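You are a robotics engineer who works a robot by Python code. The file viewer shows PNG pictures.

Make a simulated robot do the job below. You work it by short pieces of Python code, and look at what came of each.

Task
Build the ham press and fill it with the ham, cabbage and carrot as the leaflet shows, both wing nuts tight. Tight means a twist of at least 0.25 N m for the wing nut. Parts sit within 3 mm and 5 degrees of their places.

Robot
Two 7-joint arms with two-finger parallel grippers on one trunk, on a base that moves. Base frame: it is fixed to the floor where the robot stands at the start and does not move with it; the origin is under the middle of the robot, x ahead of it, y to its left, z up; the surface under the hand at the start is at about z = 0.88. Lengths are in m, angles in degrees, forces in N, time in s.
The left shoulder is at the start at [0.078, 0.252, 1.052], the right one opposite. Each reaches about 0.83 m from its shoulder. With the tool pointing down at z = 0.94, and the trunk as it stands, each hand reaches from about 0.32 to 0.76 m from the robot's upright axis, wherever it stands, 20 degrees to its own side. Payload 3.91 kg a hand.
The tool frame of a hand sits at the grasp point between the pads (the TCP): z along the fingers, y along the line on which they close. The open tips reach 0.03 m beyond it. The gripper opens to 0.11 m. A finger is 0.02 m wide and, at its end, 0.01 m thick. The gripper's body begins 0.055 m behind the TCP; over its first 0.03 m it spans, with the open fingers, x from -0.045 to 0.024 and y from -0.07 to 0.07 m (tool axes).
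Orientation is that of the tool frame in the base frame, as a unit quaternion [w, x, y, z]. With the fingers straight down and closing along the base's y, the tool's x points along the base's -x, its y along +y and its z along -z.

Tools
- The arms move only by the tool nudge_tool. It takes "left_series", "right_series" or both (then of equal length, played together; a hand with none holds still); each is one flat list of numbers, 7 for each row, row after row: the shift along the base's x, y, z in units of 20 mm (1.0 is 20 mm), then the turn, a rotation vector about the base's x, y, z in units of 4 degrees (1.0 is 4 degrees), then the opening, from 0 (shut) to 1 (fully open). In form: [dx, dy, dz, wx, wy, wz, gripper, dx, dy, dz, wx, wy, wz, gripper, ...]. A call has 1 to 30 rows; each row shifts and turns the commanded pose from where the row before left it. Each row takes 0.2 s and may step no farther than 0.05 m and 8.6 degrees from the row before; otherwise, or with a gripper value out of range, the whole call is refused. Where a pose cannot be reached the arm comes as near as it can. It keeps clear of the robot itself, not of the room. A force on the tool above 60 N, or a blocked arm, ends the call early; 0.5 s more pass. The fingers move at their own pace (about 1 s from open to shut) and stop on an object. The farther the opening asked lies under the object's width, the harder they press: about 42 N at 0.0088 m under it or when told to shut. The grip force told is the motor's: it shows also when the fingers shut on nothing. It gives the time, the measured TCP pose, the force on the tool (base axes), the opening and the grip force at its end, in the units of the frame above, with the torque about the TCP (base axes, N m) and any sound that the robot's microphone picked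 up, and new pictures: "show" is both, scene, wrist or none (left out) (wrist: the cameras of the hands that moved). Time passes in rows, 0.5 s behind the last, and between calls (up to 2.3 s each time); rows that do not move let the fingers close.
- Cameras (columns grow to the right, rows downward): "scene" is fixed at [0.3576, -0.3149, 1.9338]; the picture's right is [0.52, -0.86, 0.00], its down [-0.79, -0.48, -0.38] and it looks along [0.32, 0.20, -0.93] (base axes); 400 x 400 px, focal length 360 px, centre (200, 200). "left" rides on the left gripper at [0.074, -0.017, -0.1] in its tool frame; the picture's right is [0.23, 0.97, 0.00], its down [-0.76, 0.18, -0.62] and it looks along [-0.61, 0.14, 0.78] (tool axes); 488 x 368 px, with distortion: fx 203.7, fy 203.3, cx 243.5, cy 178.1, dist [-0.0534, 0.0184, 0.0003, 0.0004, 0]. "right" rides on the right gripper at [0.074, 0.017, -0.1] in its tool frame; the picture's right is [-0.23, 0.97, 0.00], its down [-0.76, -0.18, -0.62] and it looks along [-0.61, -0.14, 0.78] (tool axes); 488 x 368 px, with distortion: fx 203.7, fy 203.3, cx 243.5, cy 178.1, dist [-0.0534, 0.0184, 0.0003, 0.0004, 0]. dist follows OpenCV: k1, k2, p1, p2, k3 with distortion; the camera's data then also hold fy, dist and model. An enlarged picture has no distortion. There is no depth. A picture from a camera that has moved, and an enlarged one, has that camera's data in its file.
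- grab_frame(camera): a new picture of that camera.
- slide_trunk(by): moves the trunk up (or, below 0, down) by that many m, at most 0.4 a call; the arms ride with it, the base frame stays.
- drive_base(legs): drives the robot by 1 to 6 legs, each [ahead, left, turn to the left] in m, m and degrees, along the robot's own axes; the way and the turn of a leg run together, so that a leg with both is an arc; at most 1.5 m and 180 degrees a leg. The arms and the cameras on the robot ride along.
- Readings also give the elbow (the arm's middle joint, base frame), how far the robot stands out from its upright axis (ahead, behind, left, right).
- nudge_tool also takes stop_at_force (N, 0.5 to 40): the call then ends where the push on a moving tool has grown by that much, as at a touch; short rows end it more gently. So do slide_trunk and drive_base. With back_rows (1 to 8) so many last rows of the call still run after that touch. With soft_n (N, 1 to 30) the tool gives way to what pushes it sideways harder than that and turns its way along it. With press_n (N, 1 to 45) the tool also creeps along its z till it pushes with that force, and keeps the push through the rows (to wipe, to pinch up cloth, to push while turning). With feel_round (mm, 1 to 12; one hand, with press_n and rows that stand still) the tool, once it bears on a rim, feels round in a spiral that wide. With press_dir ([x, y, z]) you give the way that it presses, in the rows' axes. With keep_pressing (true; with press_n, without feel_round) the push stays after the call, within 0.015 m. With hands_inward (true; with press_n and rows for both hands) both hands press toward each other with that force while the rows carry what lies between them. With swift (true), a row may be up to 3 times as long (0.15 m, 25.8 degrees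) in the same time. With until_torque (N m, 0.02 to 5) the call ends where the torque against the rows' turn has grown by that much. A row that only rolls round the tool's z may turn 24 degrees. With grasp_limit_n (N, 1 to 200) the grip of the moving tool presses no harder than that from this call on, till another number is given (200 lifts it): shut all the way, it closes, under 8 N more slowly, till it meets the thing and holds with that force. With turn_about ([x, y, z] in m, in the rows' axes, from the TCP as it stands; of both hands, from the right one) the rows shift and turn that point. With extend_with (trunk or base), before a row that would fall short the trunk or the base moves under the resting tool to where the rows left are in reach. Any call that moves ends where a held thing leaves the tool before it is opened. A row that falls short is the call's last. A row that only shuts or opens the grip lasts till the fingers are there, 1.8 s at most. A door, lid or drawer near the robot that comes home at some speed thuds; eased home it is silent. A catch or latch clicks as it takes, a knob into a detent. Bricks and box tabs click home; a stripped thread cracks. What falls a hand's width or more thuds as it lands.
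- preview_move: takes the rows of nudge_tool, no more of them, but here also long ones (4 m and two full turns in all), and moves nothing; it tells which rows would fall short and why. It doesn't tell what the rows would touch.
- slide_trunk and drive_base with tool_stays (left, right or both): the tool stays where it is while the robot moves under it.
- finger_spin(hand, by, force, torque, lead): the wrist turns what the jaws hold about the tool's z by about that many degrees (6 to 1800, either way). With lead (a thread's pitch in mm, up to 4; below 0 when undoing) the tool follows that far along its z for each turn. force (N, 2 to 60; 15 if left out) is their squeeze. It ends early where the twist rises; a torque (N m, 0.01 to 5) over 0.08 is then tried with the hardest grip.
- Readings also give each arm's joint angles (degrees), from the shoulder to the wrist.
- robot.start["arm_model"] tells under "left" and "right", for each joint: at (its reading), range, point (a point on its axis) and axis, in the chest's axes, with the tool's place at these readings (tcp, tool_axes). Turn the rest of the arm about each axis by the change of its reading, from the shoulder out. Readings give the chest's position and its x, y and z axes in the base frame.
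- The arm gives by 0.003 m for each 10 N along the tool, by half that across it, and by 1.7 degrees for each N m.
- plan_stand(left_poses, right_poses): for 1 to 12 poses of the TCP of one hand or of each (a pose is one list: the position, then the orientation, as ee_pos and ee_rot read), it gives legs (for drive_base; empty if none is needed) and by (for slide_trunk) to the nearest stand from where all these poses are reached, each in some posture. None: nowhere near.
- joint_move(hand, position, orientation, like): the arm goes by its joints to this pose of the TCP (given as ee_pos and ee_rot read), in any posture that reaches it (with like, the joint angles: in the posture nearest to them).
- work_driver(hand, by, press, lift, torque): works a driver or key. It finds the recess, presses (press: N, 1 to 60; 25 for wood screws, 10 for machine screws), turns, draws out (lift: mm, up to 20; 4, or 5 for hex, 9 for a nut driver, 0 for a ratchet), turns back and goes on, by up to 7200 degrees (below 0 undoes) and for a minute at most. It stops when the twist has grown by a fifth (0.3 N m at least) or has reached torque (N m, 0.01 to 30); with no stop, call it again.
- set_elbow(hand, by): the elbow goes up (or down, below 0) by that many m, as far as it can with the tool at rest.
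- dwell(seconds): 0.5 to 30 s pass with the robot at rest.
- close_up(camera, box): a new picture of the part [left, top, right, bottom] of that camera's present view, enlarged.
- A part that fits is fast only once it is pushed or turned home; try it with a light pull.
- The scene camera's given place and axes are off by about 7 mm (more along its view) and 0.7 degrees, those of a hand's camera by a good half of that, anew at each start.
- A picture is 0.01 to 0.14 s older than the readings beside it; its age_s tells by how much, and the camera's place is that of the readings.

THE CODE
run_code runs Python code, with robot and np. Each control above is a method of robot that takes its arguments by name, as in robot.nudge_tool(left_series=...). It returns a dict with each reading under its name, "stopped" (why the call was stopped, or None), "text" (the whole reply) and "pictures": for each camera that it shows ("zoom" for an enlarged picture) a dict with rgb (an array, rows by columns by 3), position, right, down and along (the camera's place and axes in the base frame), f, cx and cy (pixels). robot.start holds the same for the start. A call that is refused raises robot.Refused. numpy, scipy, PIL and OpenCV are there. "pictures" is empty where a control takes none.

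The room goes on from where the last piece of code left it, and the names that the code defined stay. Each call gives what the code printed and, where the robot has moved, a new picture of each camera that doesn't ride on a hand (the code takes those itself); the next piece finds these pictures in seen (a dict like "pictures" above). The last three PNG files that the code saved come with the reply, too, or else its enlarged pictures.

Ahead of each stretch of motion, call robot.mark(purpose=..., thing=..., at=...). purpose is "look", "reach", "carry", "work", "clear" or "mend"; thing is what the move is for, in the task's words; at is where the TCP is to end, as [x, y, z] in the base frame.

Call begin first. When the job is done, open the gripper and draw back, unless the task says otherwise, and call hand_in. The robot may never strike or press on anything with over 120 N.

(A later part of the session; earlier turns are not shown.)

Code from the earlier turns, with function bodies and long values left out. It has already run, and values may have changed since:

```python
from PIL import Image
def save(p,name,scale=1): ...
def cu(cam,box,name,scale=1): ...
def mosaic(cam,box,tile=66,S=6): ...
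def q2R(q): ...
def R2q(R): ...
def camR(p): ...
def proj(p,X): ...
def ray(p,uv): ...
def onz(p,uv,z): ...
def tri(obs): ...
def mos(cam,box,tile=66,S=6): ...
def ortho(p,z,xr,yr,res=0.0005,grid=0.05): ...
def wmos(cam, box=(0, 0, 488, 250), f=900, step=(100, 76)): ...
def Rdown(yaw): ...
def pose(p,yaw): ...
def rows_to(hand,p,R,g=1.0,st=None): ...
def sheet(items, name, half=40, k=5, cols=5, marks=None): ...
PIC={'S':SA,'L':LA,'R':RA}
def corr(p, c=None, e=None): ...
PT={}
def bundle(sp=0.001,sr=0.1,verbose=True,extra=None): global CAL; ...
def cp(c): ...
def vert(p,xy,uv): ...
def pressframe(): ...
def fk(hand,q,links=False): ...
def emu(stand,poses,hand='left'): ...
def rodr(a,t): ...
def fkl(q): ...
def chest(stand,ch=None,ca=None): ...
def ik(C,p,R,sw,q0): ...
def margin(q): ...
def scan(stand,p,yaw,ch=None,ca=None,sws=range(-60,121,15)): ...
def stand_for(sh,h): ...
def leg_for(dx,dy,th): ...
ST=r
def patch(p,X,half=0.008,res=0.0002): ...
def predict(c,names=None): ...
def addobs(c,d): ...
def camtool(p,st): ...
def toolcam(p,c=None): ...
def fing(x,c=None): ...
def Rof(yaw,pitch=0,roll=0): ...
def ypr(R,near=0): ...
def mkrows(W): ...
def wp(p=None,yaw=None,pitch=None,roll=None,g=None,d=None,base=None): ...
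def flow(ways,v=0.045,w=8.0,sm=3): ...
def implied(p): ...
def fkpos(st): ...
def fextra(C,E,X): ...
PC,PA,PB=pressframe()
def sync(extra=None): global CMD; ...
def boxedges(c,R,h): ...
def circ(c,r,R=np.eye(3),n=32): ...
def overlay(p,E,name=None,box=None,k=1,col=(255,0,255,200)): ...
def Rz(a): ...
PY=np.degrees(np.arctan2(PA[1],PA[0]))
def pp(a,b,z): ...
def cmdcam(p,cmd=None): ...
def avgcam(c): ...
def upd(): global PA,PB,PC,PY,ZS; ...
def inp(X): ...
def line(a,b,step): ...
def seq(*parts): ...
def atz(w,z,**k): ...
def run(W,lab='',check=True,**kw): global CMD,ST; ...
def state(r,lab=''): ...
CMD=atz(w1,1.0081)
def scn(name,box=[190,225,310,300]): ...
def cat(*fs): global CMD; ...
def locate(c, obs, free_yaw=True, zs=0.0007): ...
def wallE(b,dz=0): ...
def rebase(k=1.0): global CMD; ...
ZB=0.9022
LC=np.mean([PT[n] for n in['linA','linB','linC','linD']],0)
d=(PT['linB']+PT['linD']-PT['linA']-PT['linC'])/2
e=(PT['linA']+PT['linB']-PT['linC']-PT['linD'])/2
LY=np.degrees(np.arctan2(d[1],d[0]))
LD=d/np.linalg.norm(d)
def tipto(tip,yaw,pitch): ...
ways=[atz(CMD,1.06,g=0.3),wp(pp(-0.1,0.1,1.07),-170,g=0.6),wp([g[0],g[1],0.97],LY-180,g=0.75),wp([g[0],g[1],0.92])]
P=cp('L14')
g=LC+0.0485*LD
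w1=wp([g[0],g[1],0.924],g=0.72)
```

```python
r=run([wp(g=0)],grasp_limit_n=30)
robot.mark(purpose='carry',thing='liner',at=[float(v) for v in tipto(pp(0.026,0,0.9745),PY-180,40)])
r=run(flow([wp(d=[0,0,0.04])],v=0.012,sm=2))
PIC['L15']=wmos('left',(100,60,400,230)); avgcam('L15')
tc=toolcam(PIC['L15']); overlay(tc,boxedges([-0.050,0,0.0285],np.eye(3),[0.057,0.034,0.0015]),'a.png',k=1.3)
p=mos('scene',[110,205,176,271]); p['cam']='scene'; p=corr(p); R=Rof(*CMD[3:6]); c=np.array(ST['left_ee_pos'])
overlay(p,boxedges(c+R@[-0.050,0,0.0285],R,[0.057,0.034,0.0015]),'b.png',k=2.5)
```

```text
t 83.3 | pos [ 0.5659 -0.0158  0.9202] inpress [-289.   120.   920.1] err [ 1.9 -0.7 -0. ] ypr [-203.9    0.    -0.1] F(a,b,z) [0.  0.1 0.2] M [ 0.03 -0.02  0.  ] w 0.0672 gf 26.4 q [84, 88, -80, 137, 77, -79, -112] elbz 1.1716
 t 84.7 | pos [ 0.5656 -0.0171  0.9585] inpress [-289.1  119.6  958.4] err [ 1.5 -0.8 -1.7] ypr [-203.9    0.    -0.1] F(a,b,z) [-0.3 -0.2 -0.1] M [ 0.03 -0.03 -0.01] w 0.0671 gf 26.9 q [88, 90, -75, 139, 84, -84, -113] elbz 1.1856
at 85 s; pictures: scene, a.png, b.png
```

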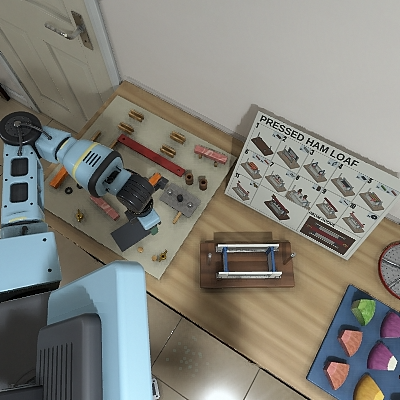

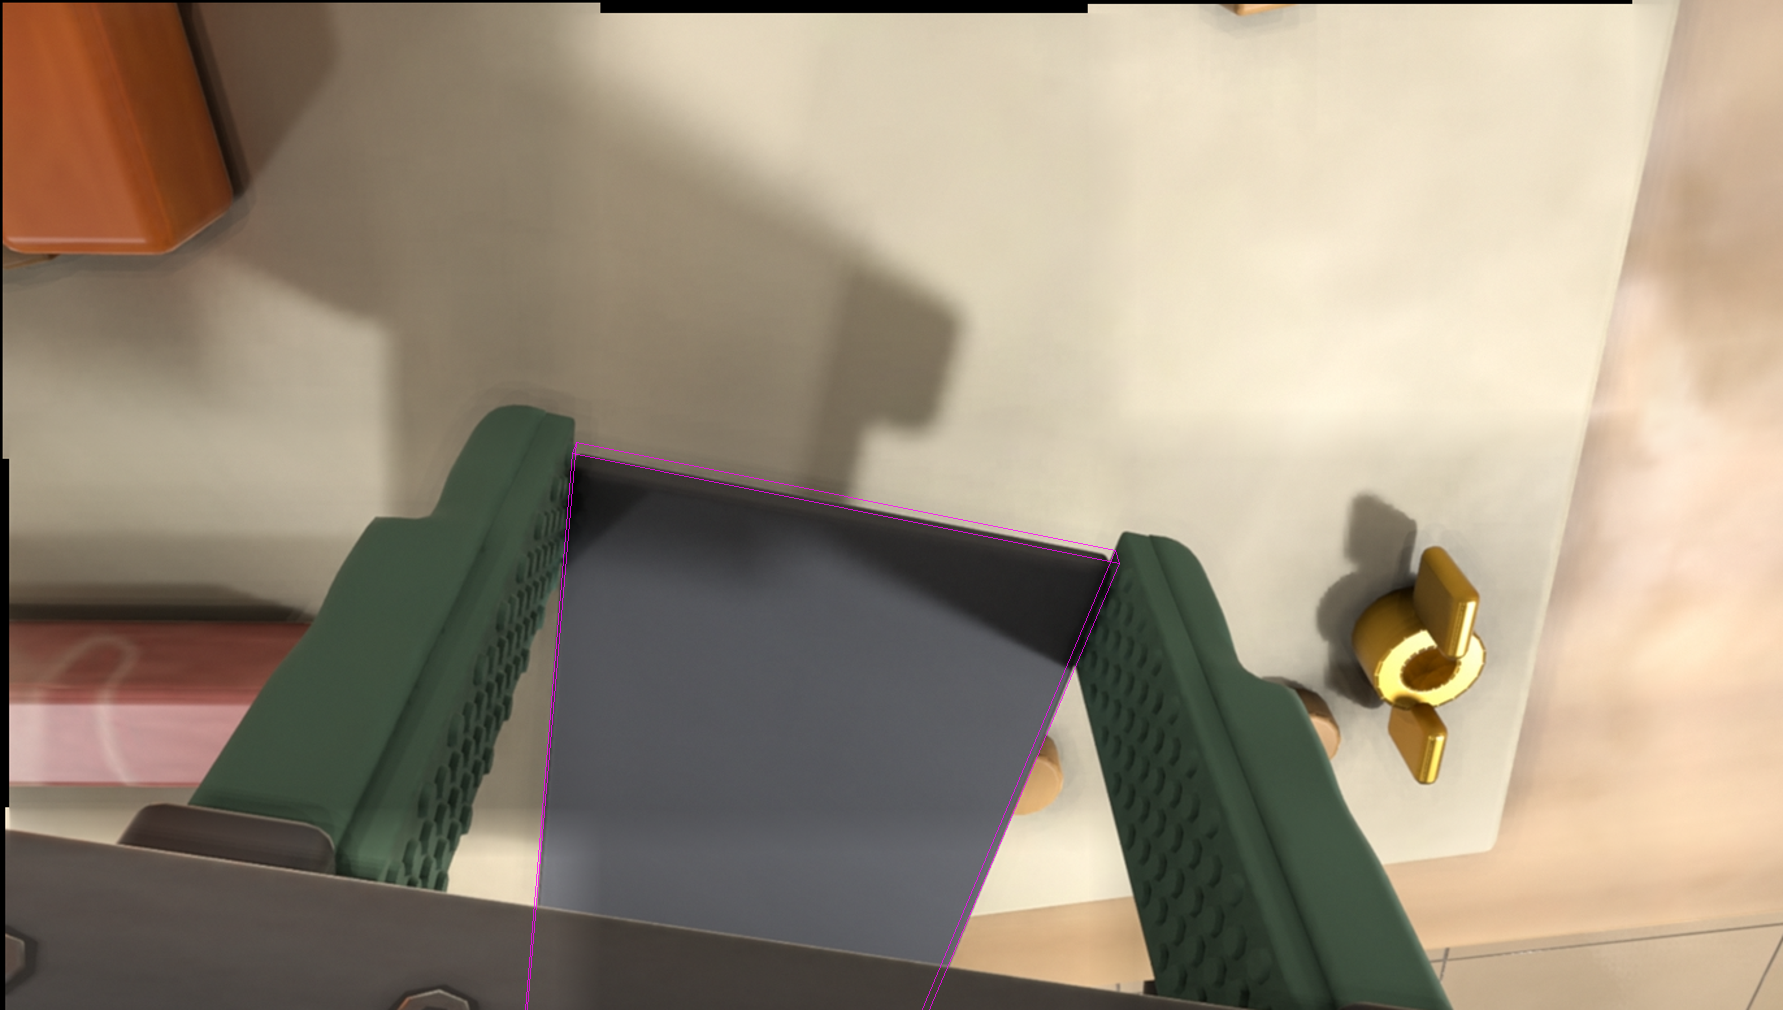

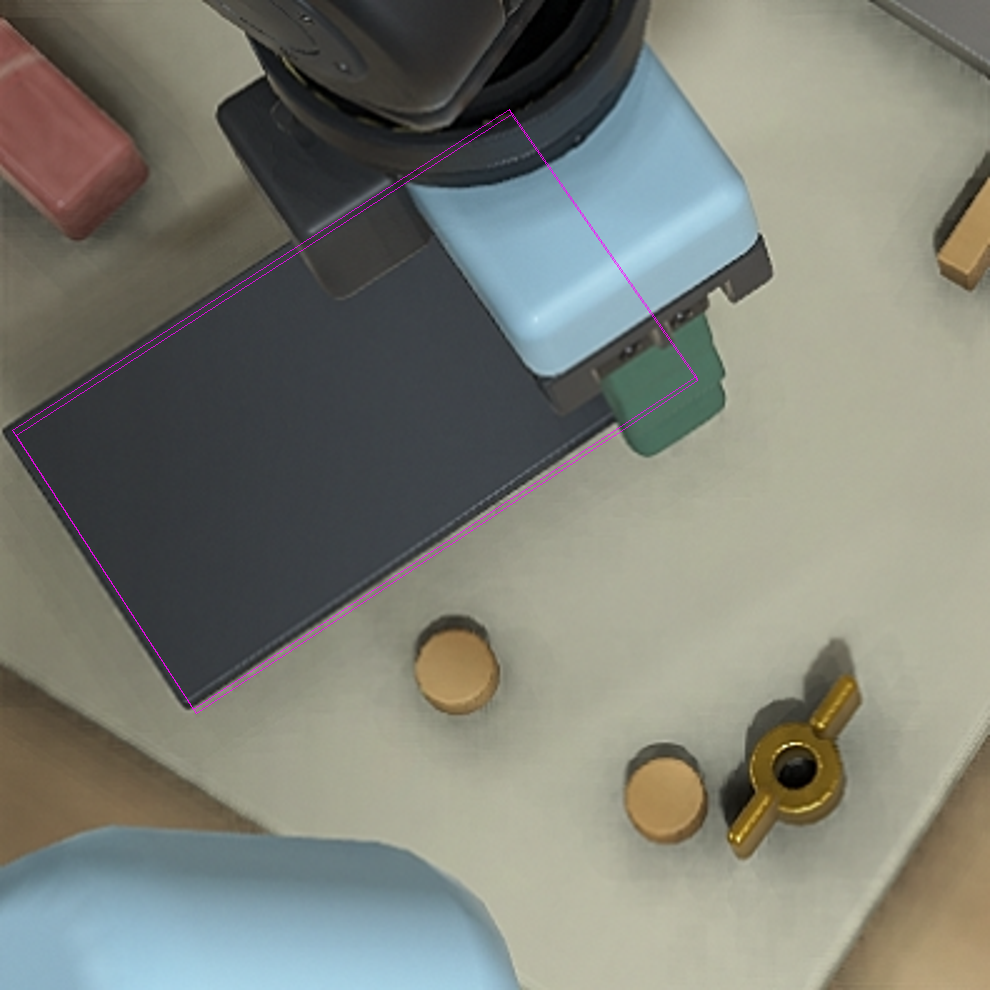

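```python
CMD[:3]+=[0.001,-0.0006,-0.0012]
YL=PY-180; PL=41.5
hov=tipto(pp(0.030,0.0002,1.0446),YL,PL)
W=flow([wp([0.59,-0.04,1.04],-208,3),wp(tipto(pp(-0.05,0.125,1.06),YL+10,22),YL+10,22),wp(tipto(pp(0.03,0.075,1.062),YL,36),YL,36),wp(tipto(pp(0.03,0.004,1.06),YL,PL),YL,PL),wp(hov,YL,PL)],v=0.04,w=7)
r=run(W); rebase(0.7)
PIC['L16']=wmos('left',(60,0,420,230)); avgcam('L16'); save(PIC['L16'],'a.png')
save(scn('S9',[170,205,310,300]),'c.png',2)
```

```text
t 87.9 | pos [ 0.6154 -0.3328  1.068 ] inpress [   8.9    0.2 1068.6] err [-0.7  1.   1.5] ypr [-239.2   41.5    0.3] F(a,b,z) [-0.4 -0.  -0.4] M [-0.02 -0.03  0.  ] w 0.0671 gf 26.5 q [98, 46, -69, 117, 55, -77, -129] elbz 1.1437
  rebase [-0.1  1.   1.6] [-0.13 -0.    0.21]
at 88 s; pictures: scene, a.png, c.png
```

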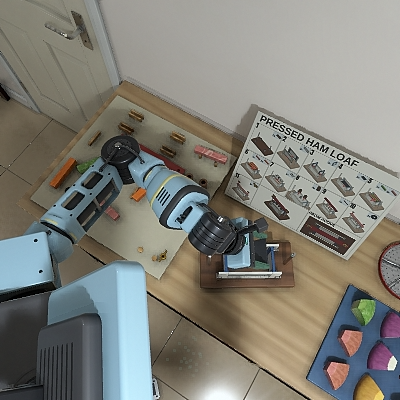

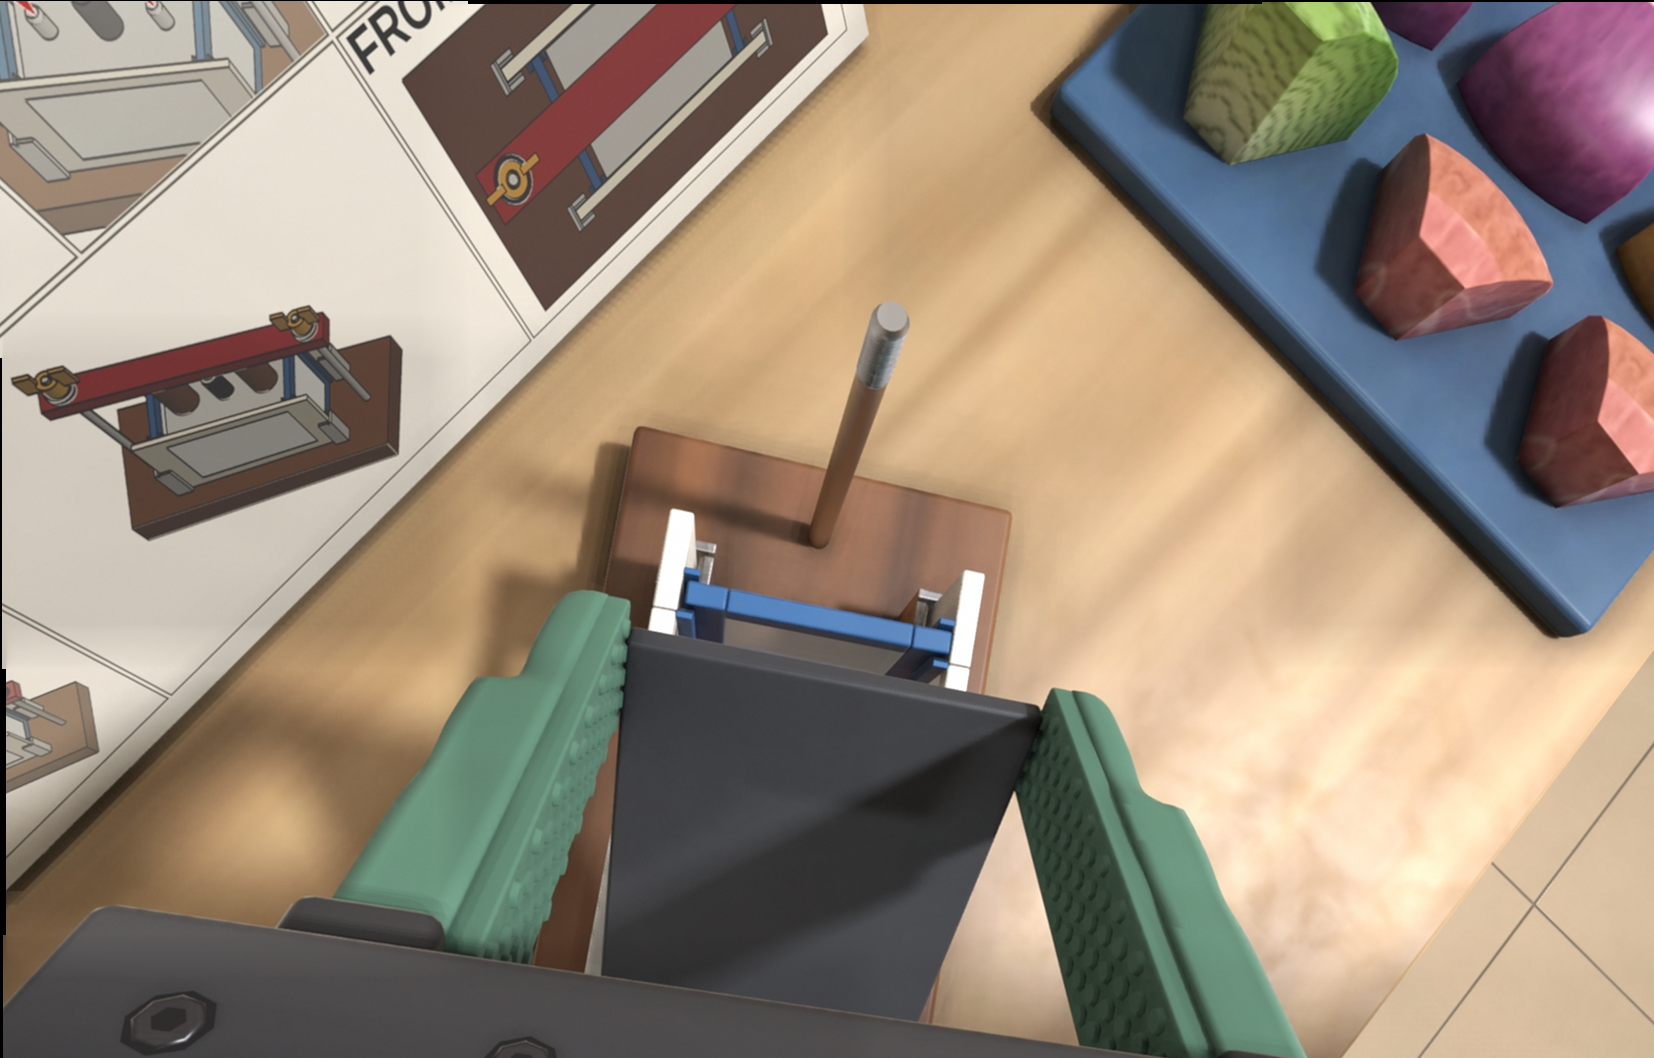

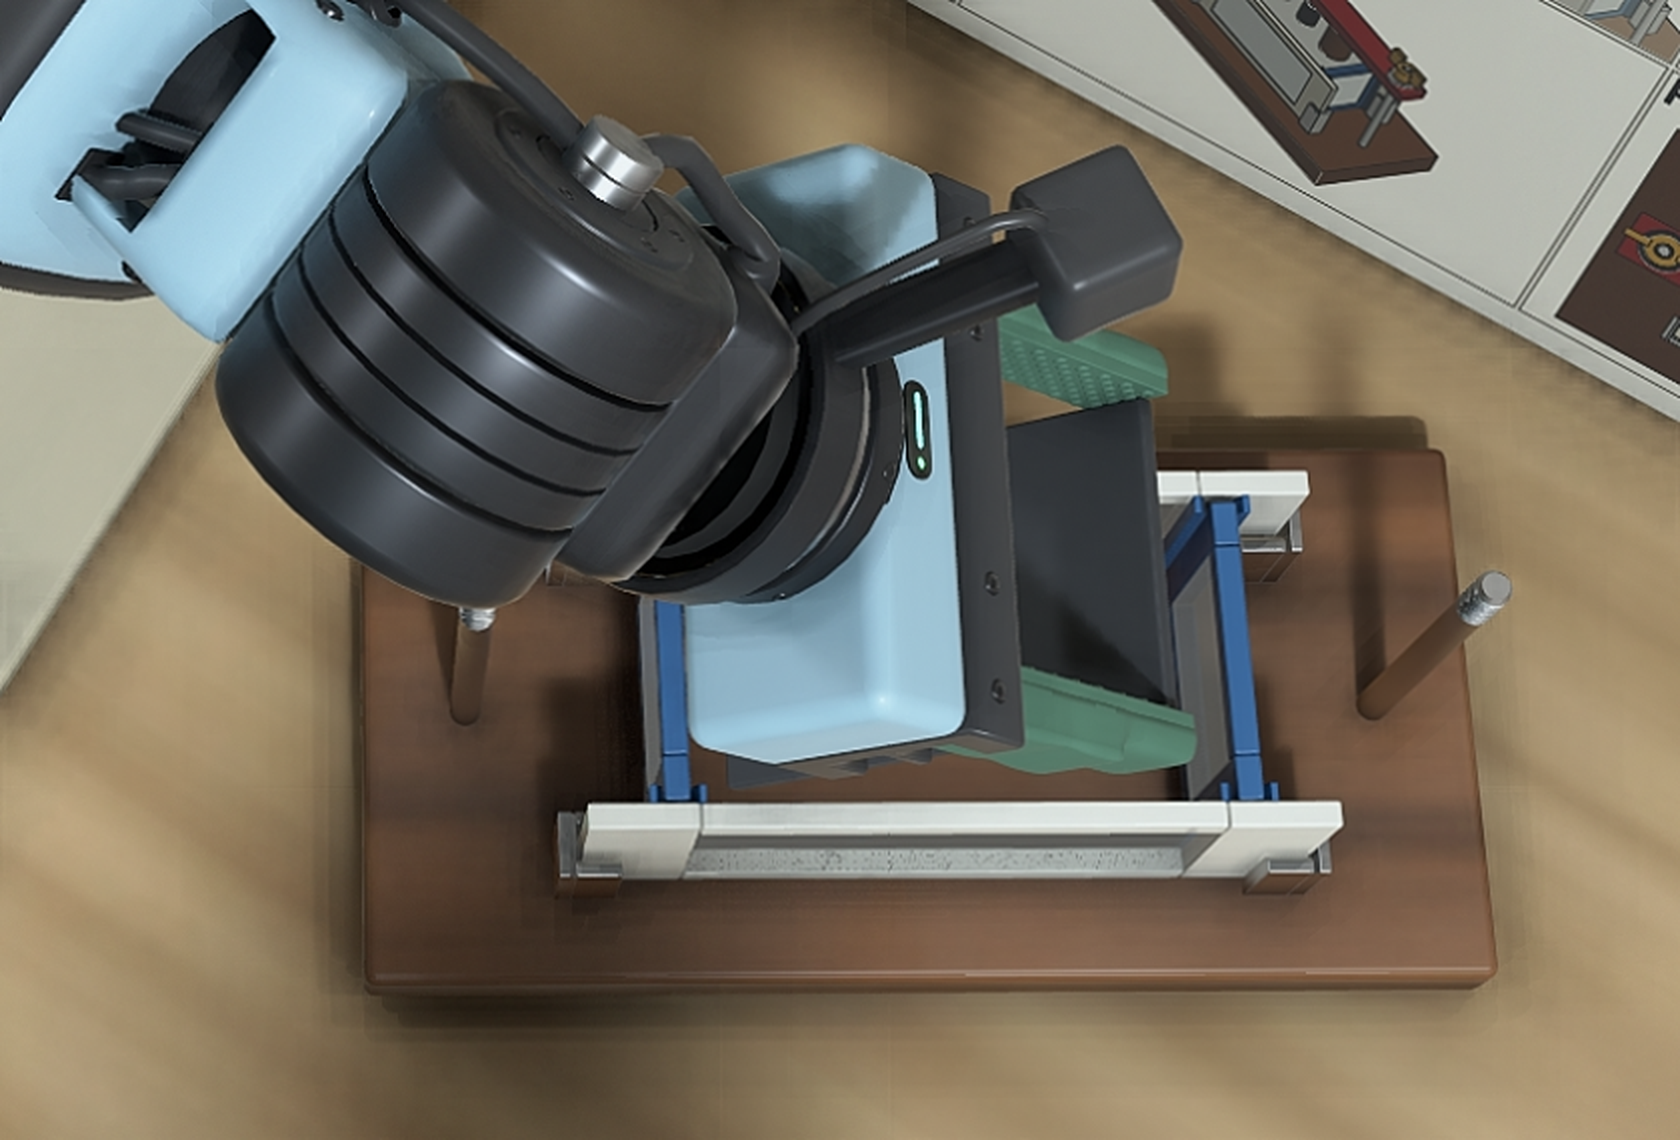

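```python
P=PIC['L16']
sheet([(P,(890,320),'rod2'),(P,(683,520),'w1R'),(P,(974,580),'w2R'),(PIC['S9'],(372,388),'low'),(PIC['S9'],(572,205),'up')],'a.png',half=25,k=10,cols=3)
R=Rof(*CMD[3:6]); c=CMD[:3]
overlay(cp('S9'),boxedges(c+R@[-0.0511,0,0.0285],R,[0.0568,0.0337,0.0015]),'b.png',box=(340,180,620,420),k=5)
```

```text
at 88 s; pictures: a.png, b.png
```

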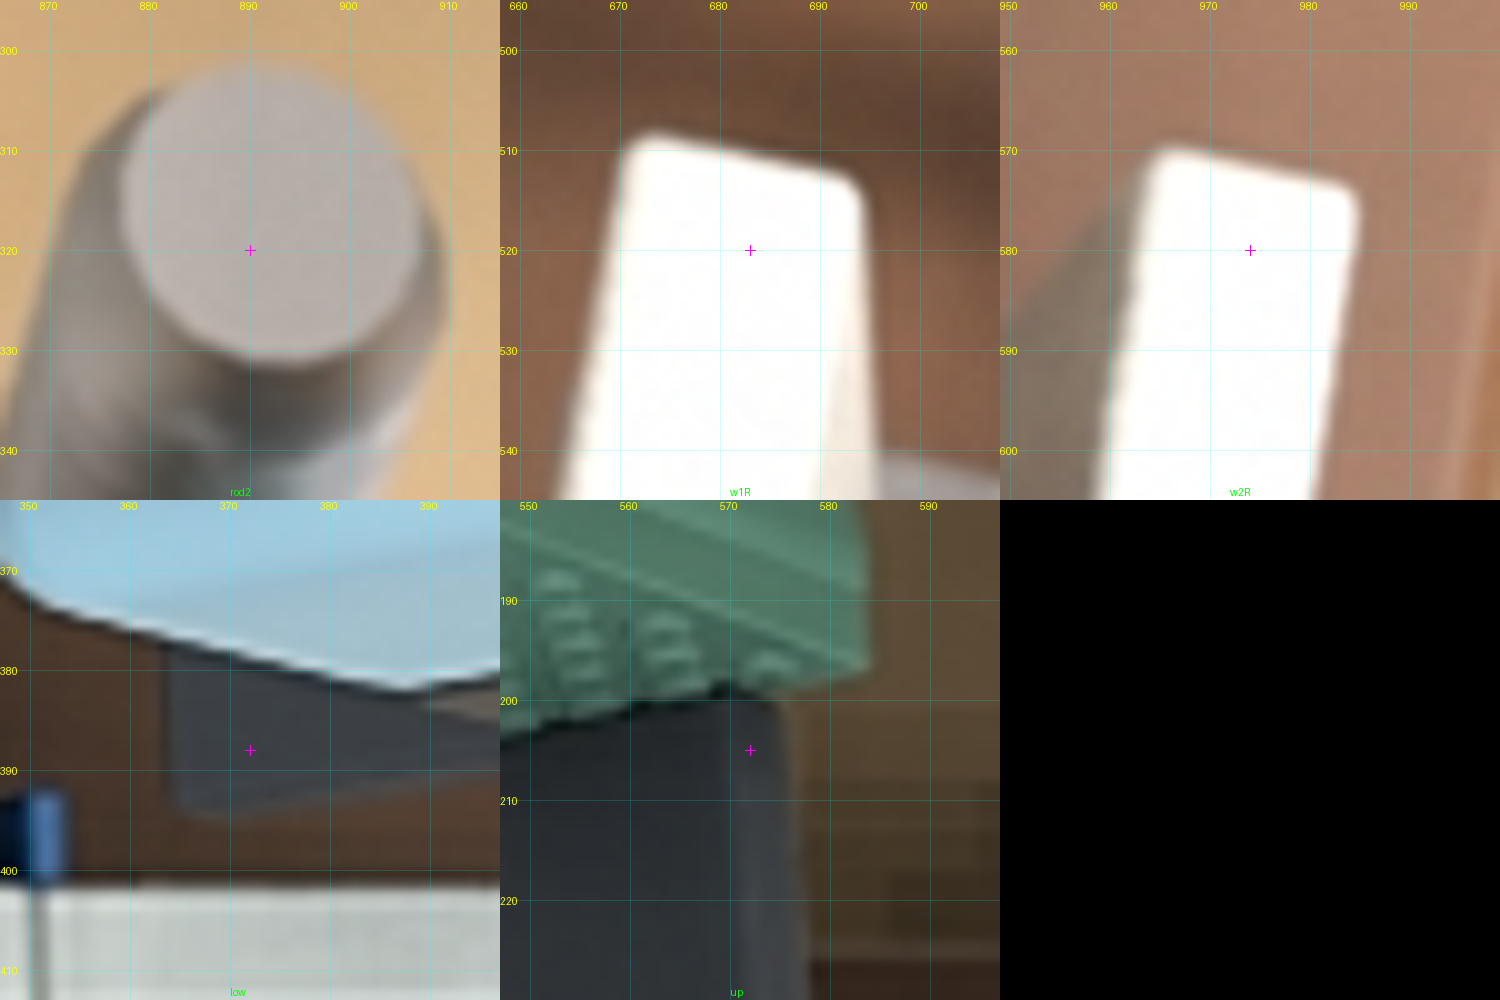

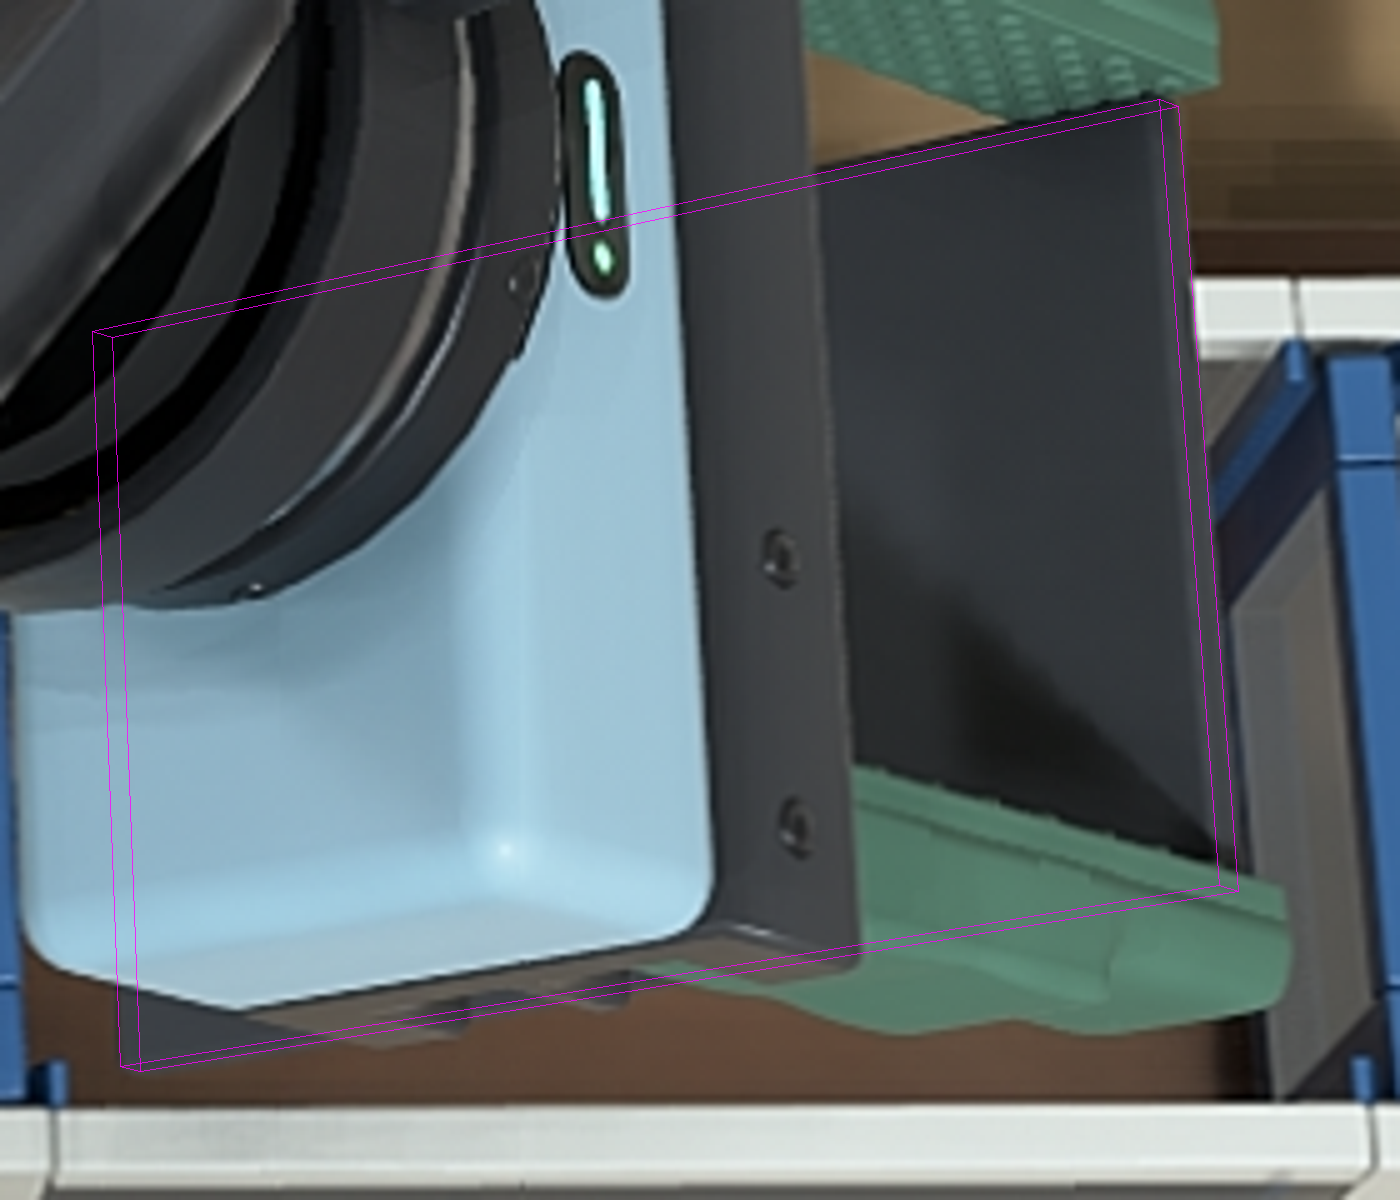

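```python
print(inp(onz(cp('S9'),(368,395),0.974)), inp(CMD[:3]+R@[-0.1079,0.0337,0.03]),inp(CMD[:3]+R@[-0.1079,0.0337,0.027]))
zf=tipto([0,0,0.9746],YL,PL)[2]
w1=wp(d=0.0002*PB+[0,0,-0.003])
w2=atz(w1,zf+0.02); w3=wp(base=atz(w1,zf+0.004),d=-0.0035*PA); w4=atz(w3,zf)
r=run(seq((w1,0.003),(wp(base=w1,d=[0,0,-0.008]),0.002),(w2,0.005),(w3,0.004),(w4,0.0013)),stop_at_force=3)
R=Rof(*CMD[3:6]); c=CMD[:3]
overlay(scn('S9',[170,205,310,300]),boxedges(c+R@[-0.0511,0,0.0285],R,[0.0568,0.0337,0.0015]),'b.png',k=2)
save(wmos('left',(100,40,400,230)),'a.png')
```

```text
[-51.5 -33.4 974. ] [-51.4 -33.2 974.2] [-53.4 -33.2 976.5]
 t 93.1 | pos [ 0.6149 -0.331   0.9973] inpress [  6.5   0.5 997.4] err [ 0.1 -0.5  0.3] ypr [-239.2   41.5    0.3] F(a,b,z) [0.1 0.1 0.3] M [-0.05 -0.02  0.05] w 0.0671 gf 26.6 q [90, 47, -73, 118, 46, -71, -127] elbz 1.1057
at 93 s; pictures: scene, b.png, a.png
```

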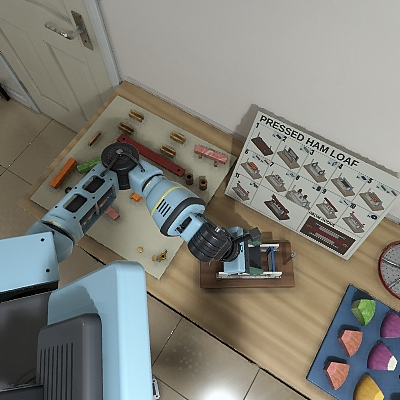

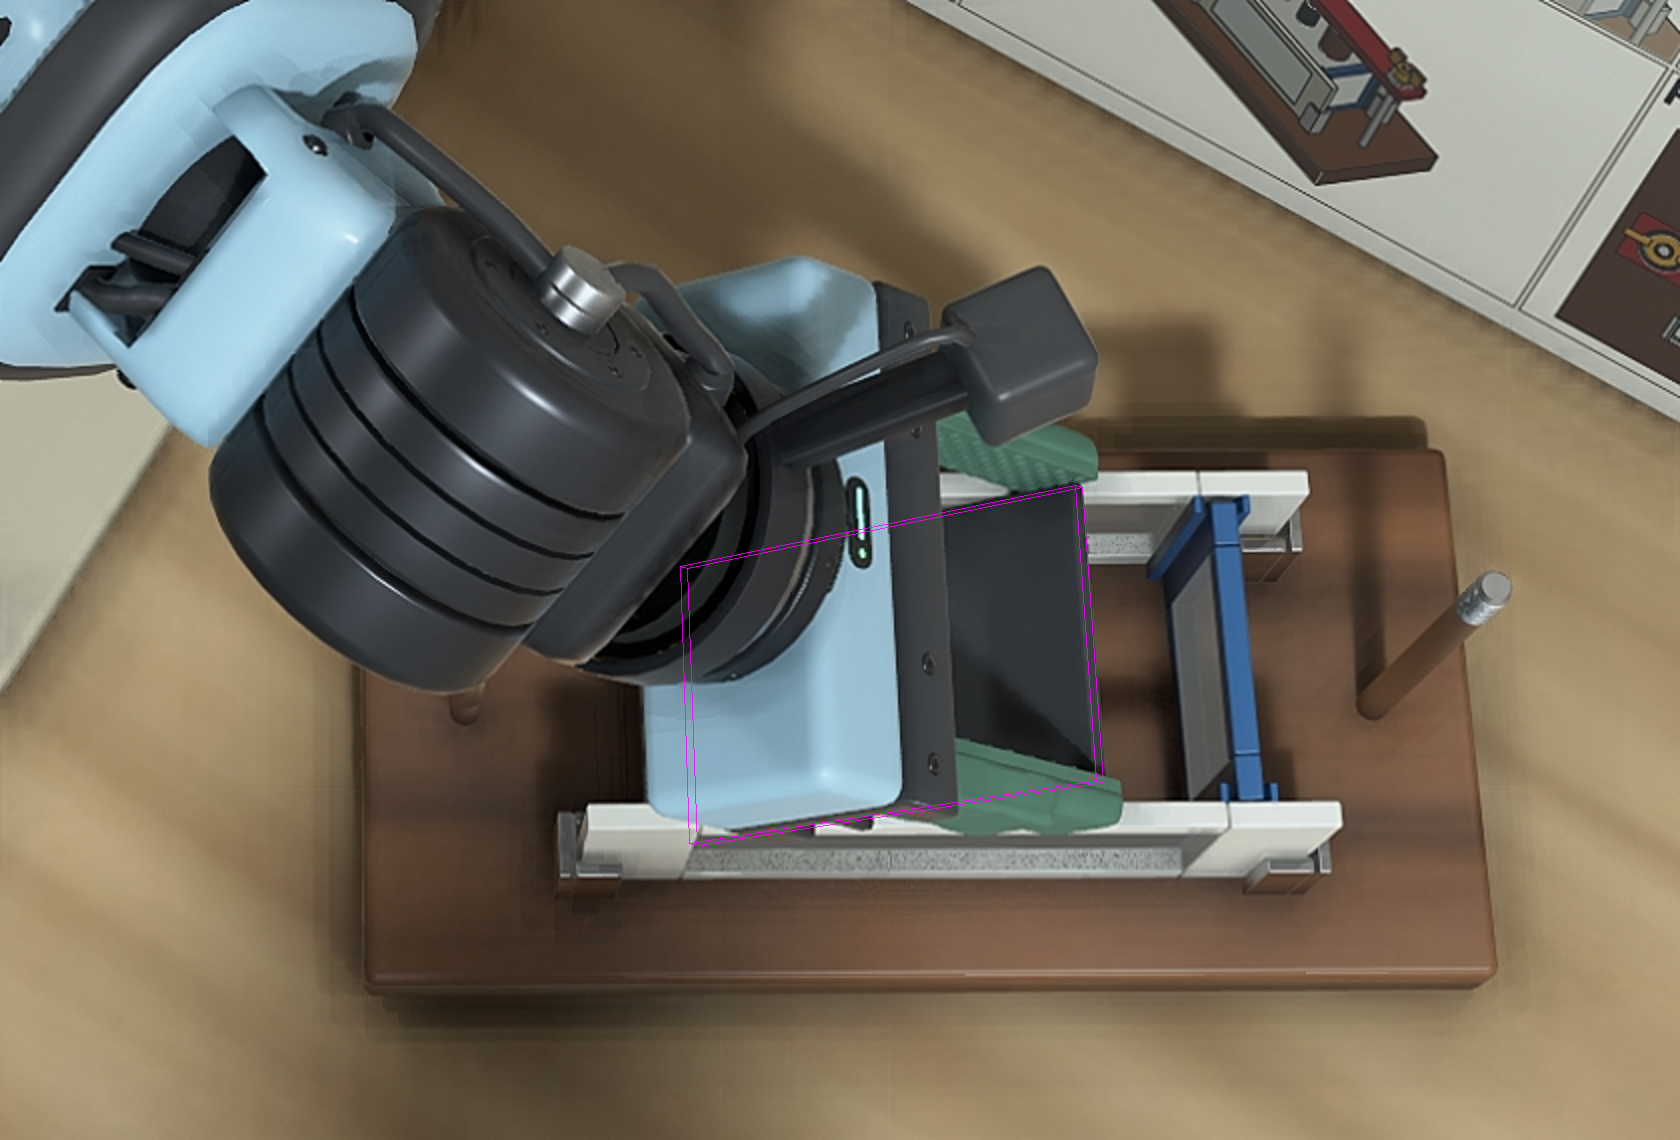

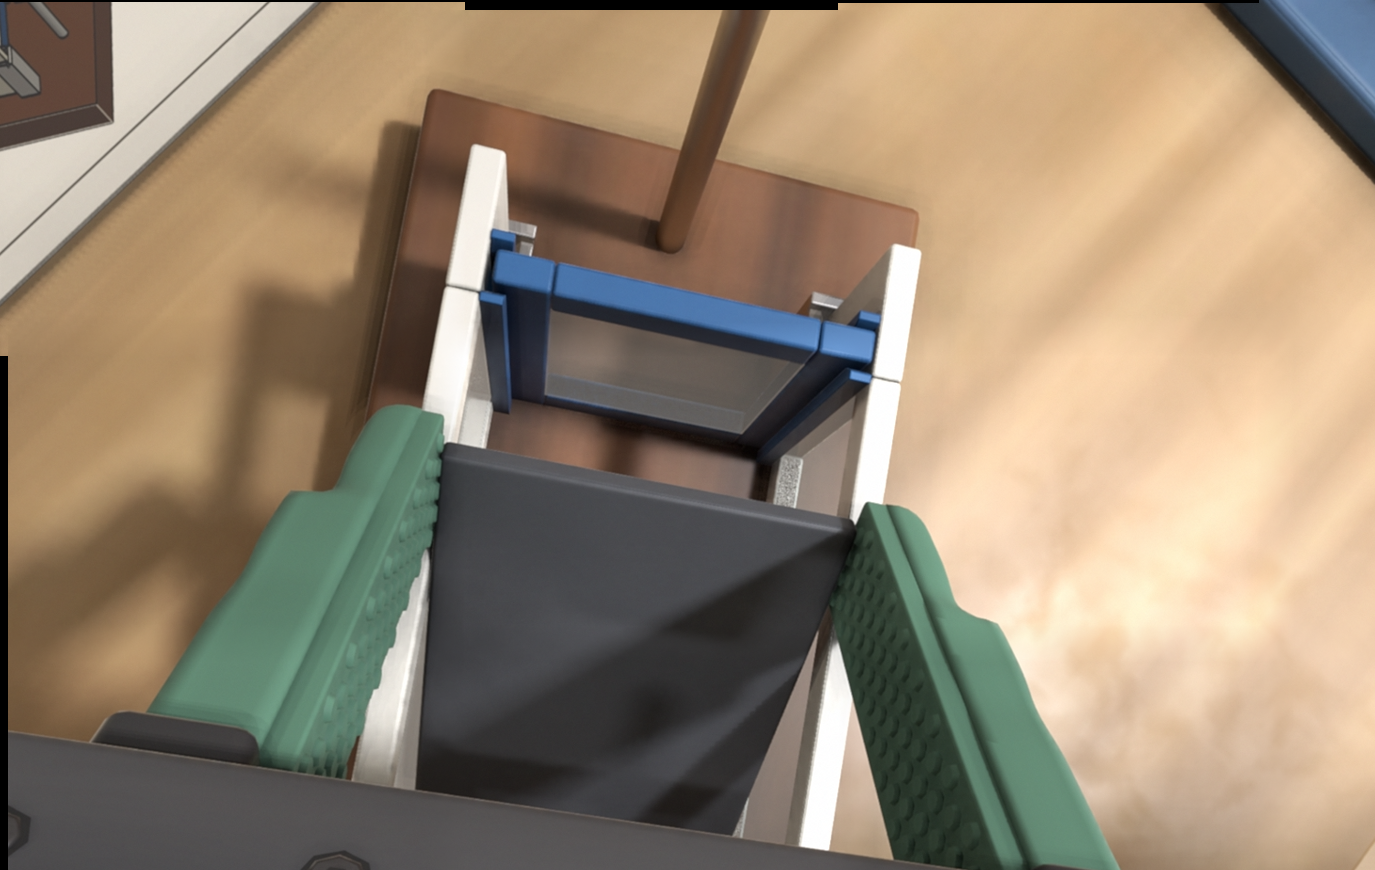

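```python
robot.mark(purpose='clear',thing='liner',at=[0.63,-0.31,1.06])
r=run([wp(g=0.69),wp(g=0.69)]); print([ (k,v) for k,v in r.items() if 'sound' in k or 'hear' in k])
PIC['L17']=wmos('left',(100,40,400,230)); avgcam('L17')
overlay(cp('L17'),boxedges(pp(0,0,ZB+0.0015),Rz(PY),[0.0568,0.0337,0.0015]),'a.png',k=1.2)
```

```text
t 94.1 | pos [ 0.6151 -0.3306  0.9972] inpress [  6.2   0.8 997.2] err [ 0.2 -0.1  0.2] ypr [-239.1   41.7    0.1] F(a,b,z) [0.1 0.3 2.3] M [-0.   -0.04  0.01] w 0.0759 gf 0.6 q [90, 47, -73, 118, 45, -71, -127] elbz 1.1052
[]
at 94 s; pictures: scene, a.png
```

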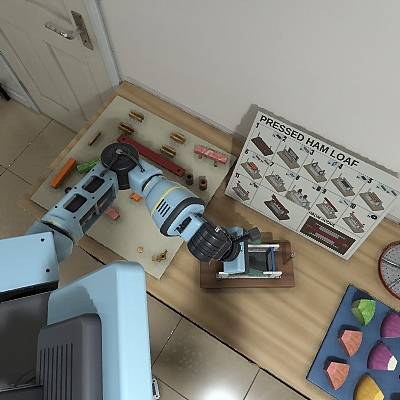

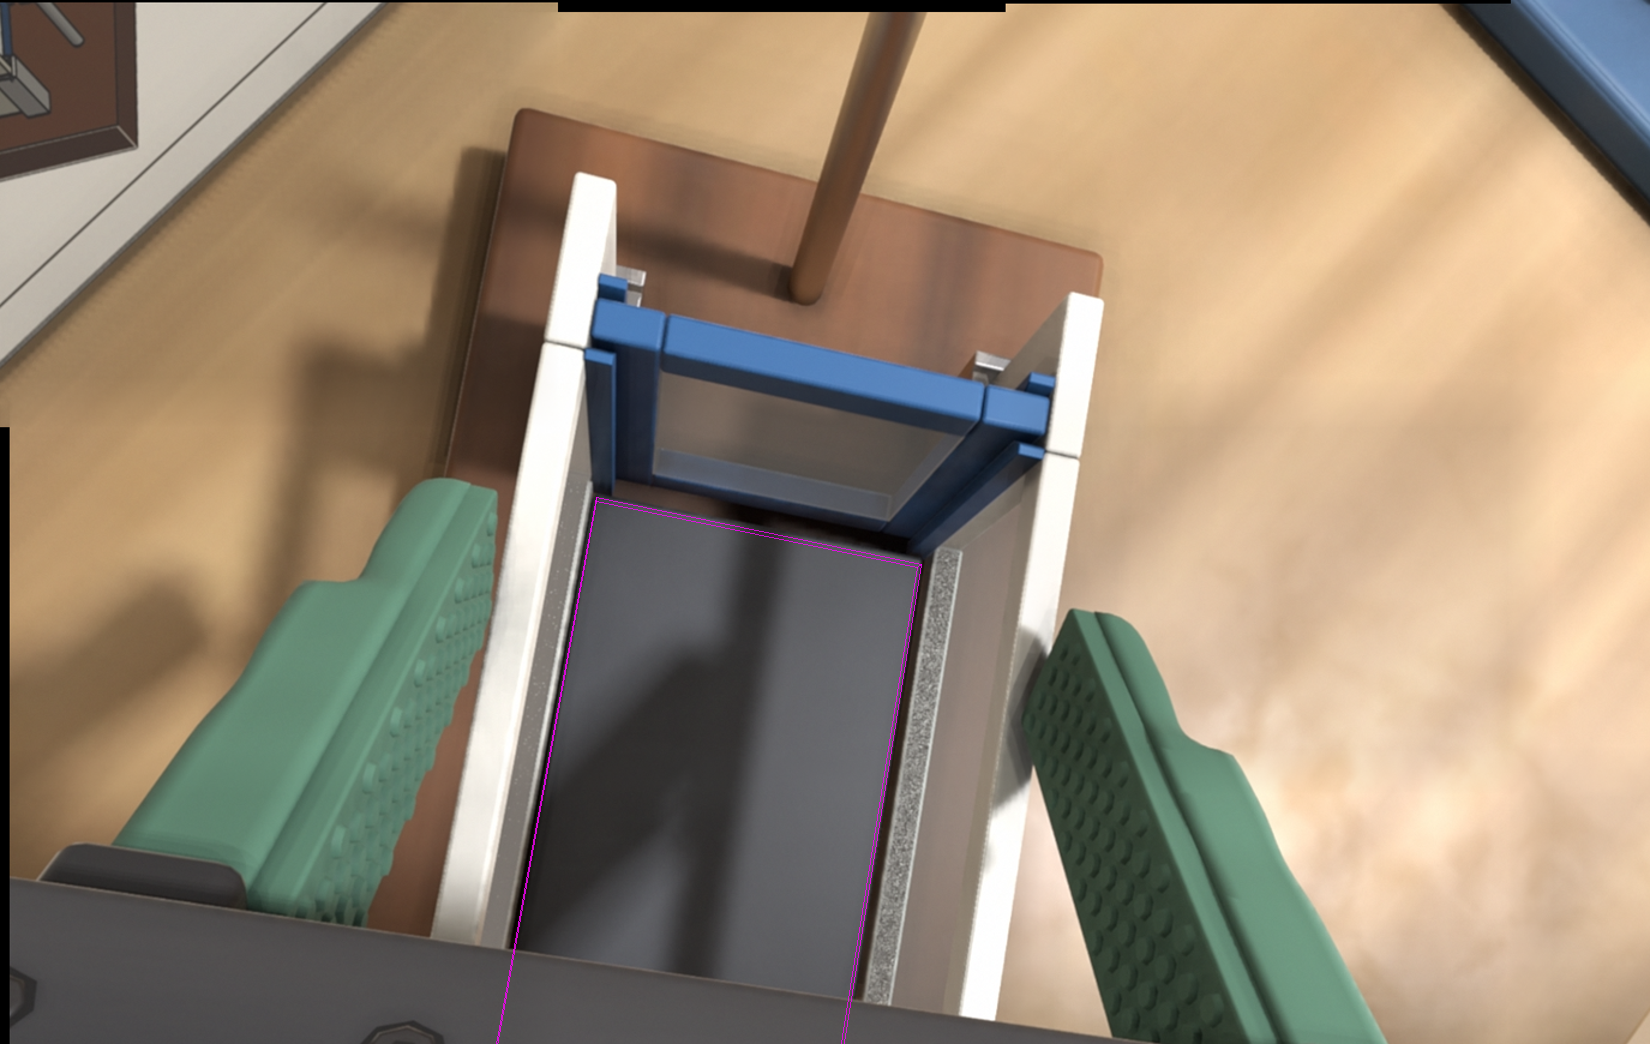

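```python
ZM=0.8902
Sc=cp('S')
# rough top-face end midpoints from the scene picture
ST0={'ham1':((434,689),(578,826)),'ham2':((492,587),(700,571)),'ham3':((1050,406),(1236,474)),'cab':((349,526),(538,451)),'car1':((689,705),(832,567)),'car2':((192,628),(321,474))}
FOOD={}
for k,(a,b) in ST0.items():
    A_=onz(Sc,a,ZM+0.021);B_=onz(Sc,b,ZM+0.021);d=B_-A_
    FOOD[k]=np.r_[(A_+B_)[:2]/2,np.degrees(np.arctan2(d[1],d[0]))]; print(k,FOOD[k],np.linalg.norm(d))
DIM=np.array([0.113,0.022,0.021])
def foodE(k,dim=None):
    dim=DIM if dim is None else dim; x,y,a=FOOD[k]; return boxedges([x,y,ZM+dim[2]/2],Rz(a),dim/2)
def foodview(items,name,k=3,cols=3,m=25,W=620):
    tiles=[]
    for c,n in items:
        p=cp(c);E=foodE(n);uv=proj(p,[e[0] for e in E]+[e[1] for e in E]);cen=(uv.min(0)+uv.max(0))/2;h=(uv.max(0)-uv.min(0)).max()/2+m
        tiles.append(overlay(p,E,box=(cen[0]-h,cen[1]-h,cen[0]+h,cen[1]+h),k=W/(2*h),col=(0,255,255,170)).resize((W,W)))
    out=Image.new('RGB',(cols*W,((len(tiles)+cols-1)//cols)*W))
    for i,t in enumerate(tiles): out.paste(t,((i%cols)*W,(i//cols)*W))
    out.save(name)
foodview([('S','ham1'),('S','ham2'),('S','ham3'),('S','cab'),('S','car1'),('S1','car2')],'a.png')
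foodview([('L','ham1'),('R','ham1'),('L2','ham2'),('L2','cab'),('L8','car1'),('L1','ham3')],'b.png')
```

```text
ham1 [   0.5452    0.1341 -102.2068] 0.11033266621586067
ham2 [  0.6512   0.1525 -54.4881] 0.10946951402841992
ham3 [  0.8707  -0.0541 -82.0843] 0.10895243991158787
cab [  0.6539   0.2542 -34.1826] 0.10674534881890865
car1 [  0.6686   0.0593 -11.0839] 0.10586269153473057
car2 [ 0.5737  0.3172 -0.7555] 0.10670726070701961
at 94 s; pictures: a.png, b.png
```

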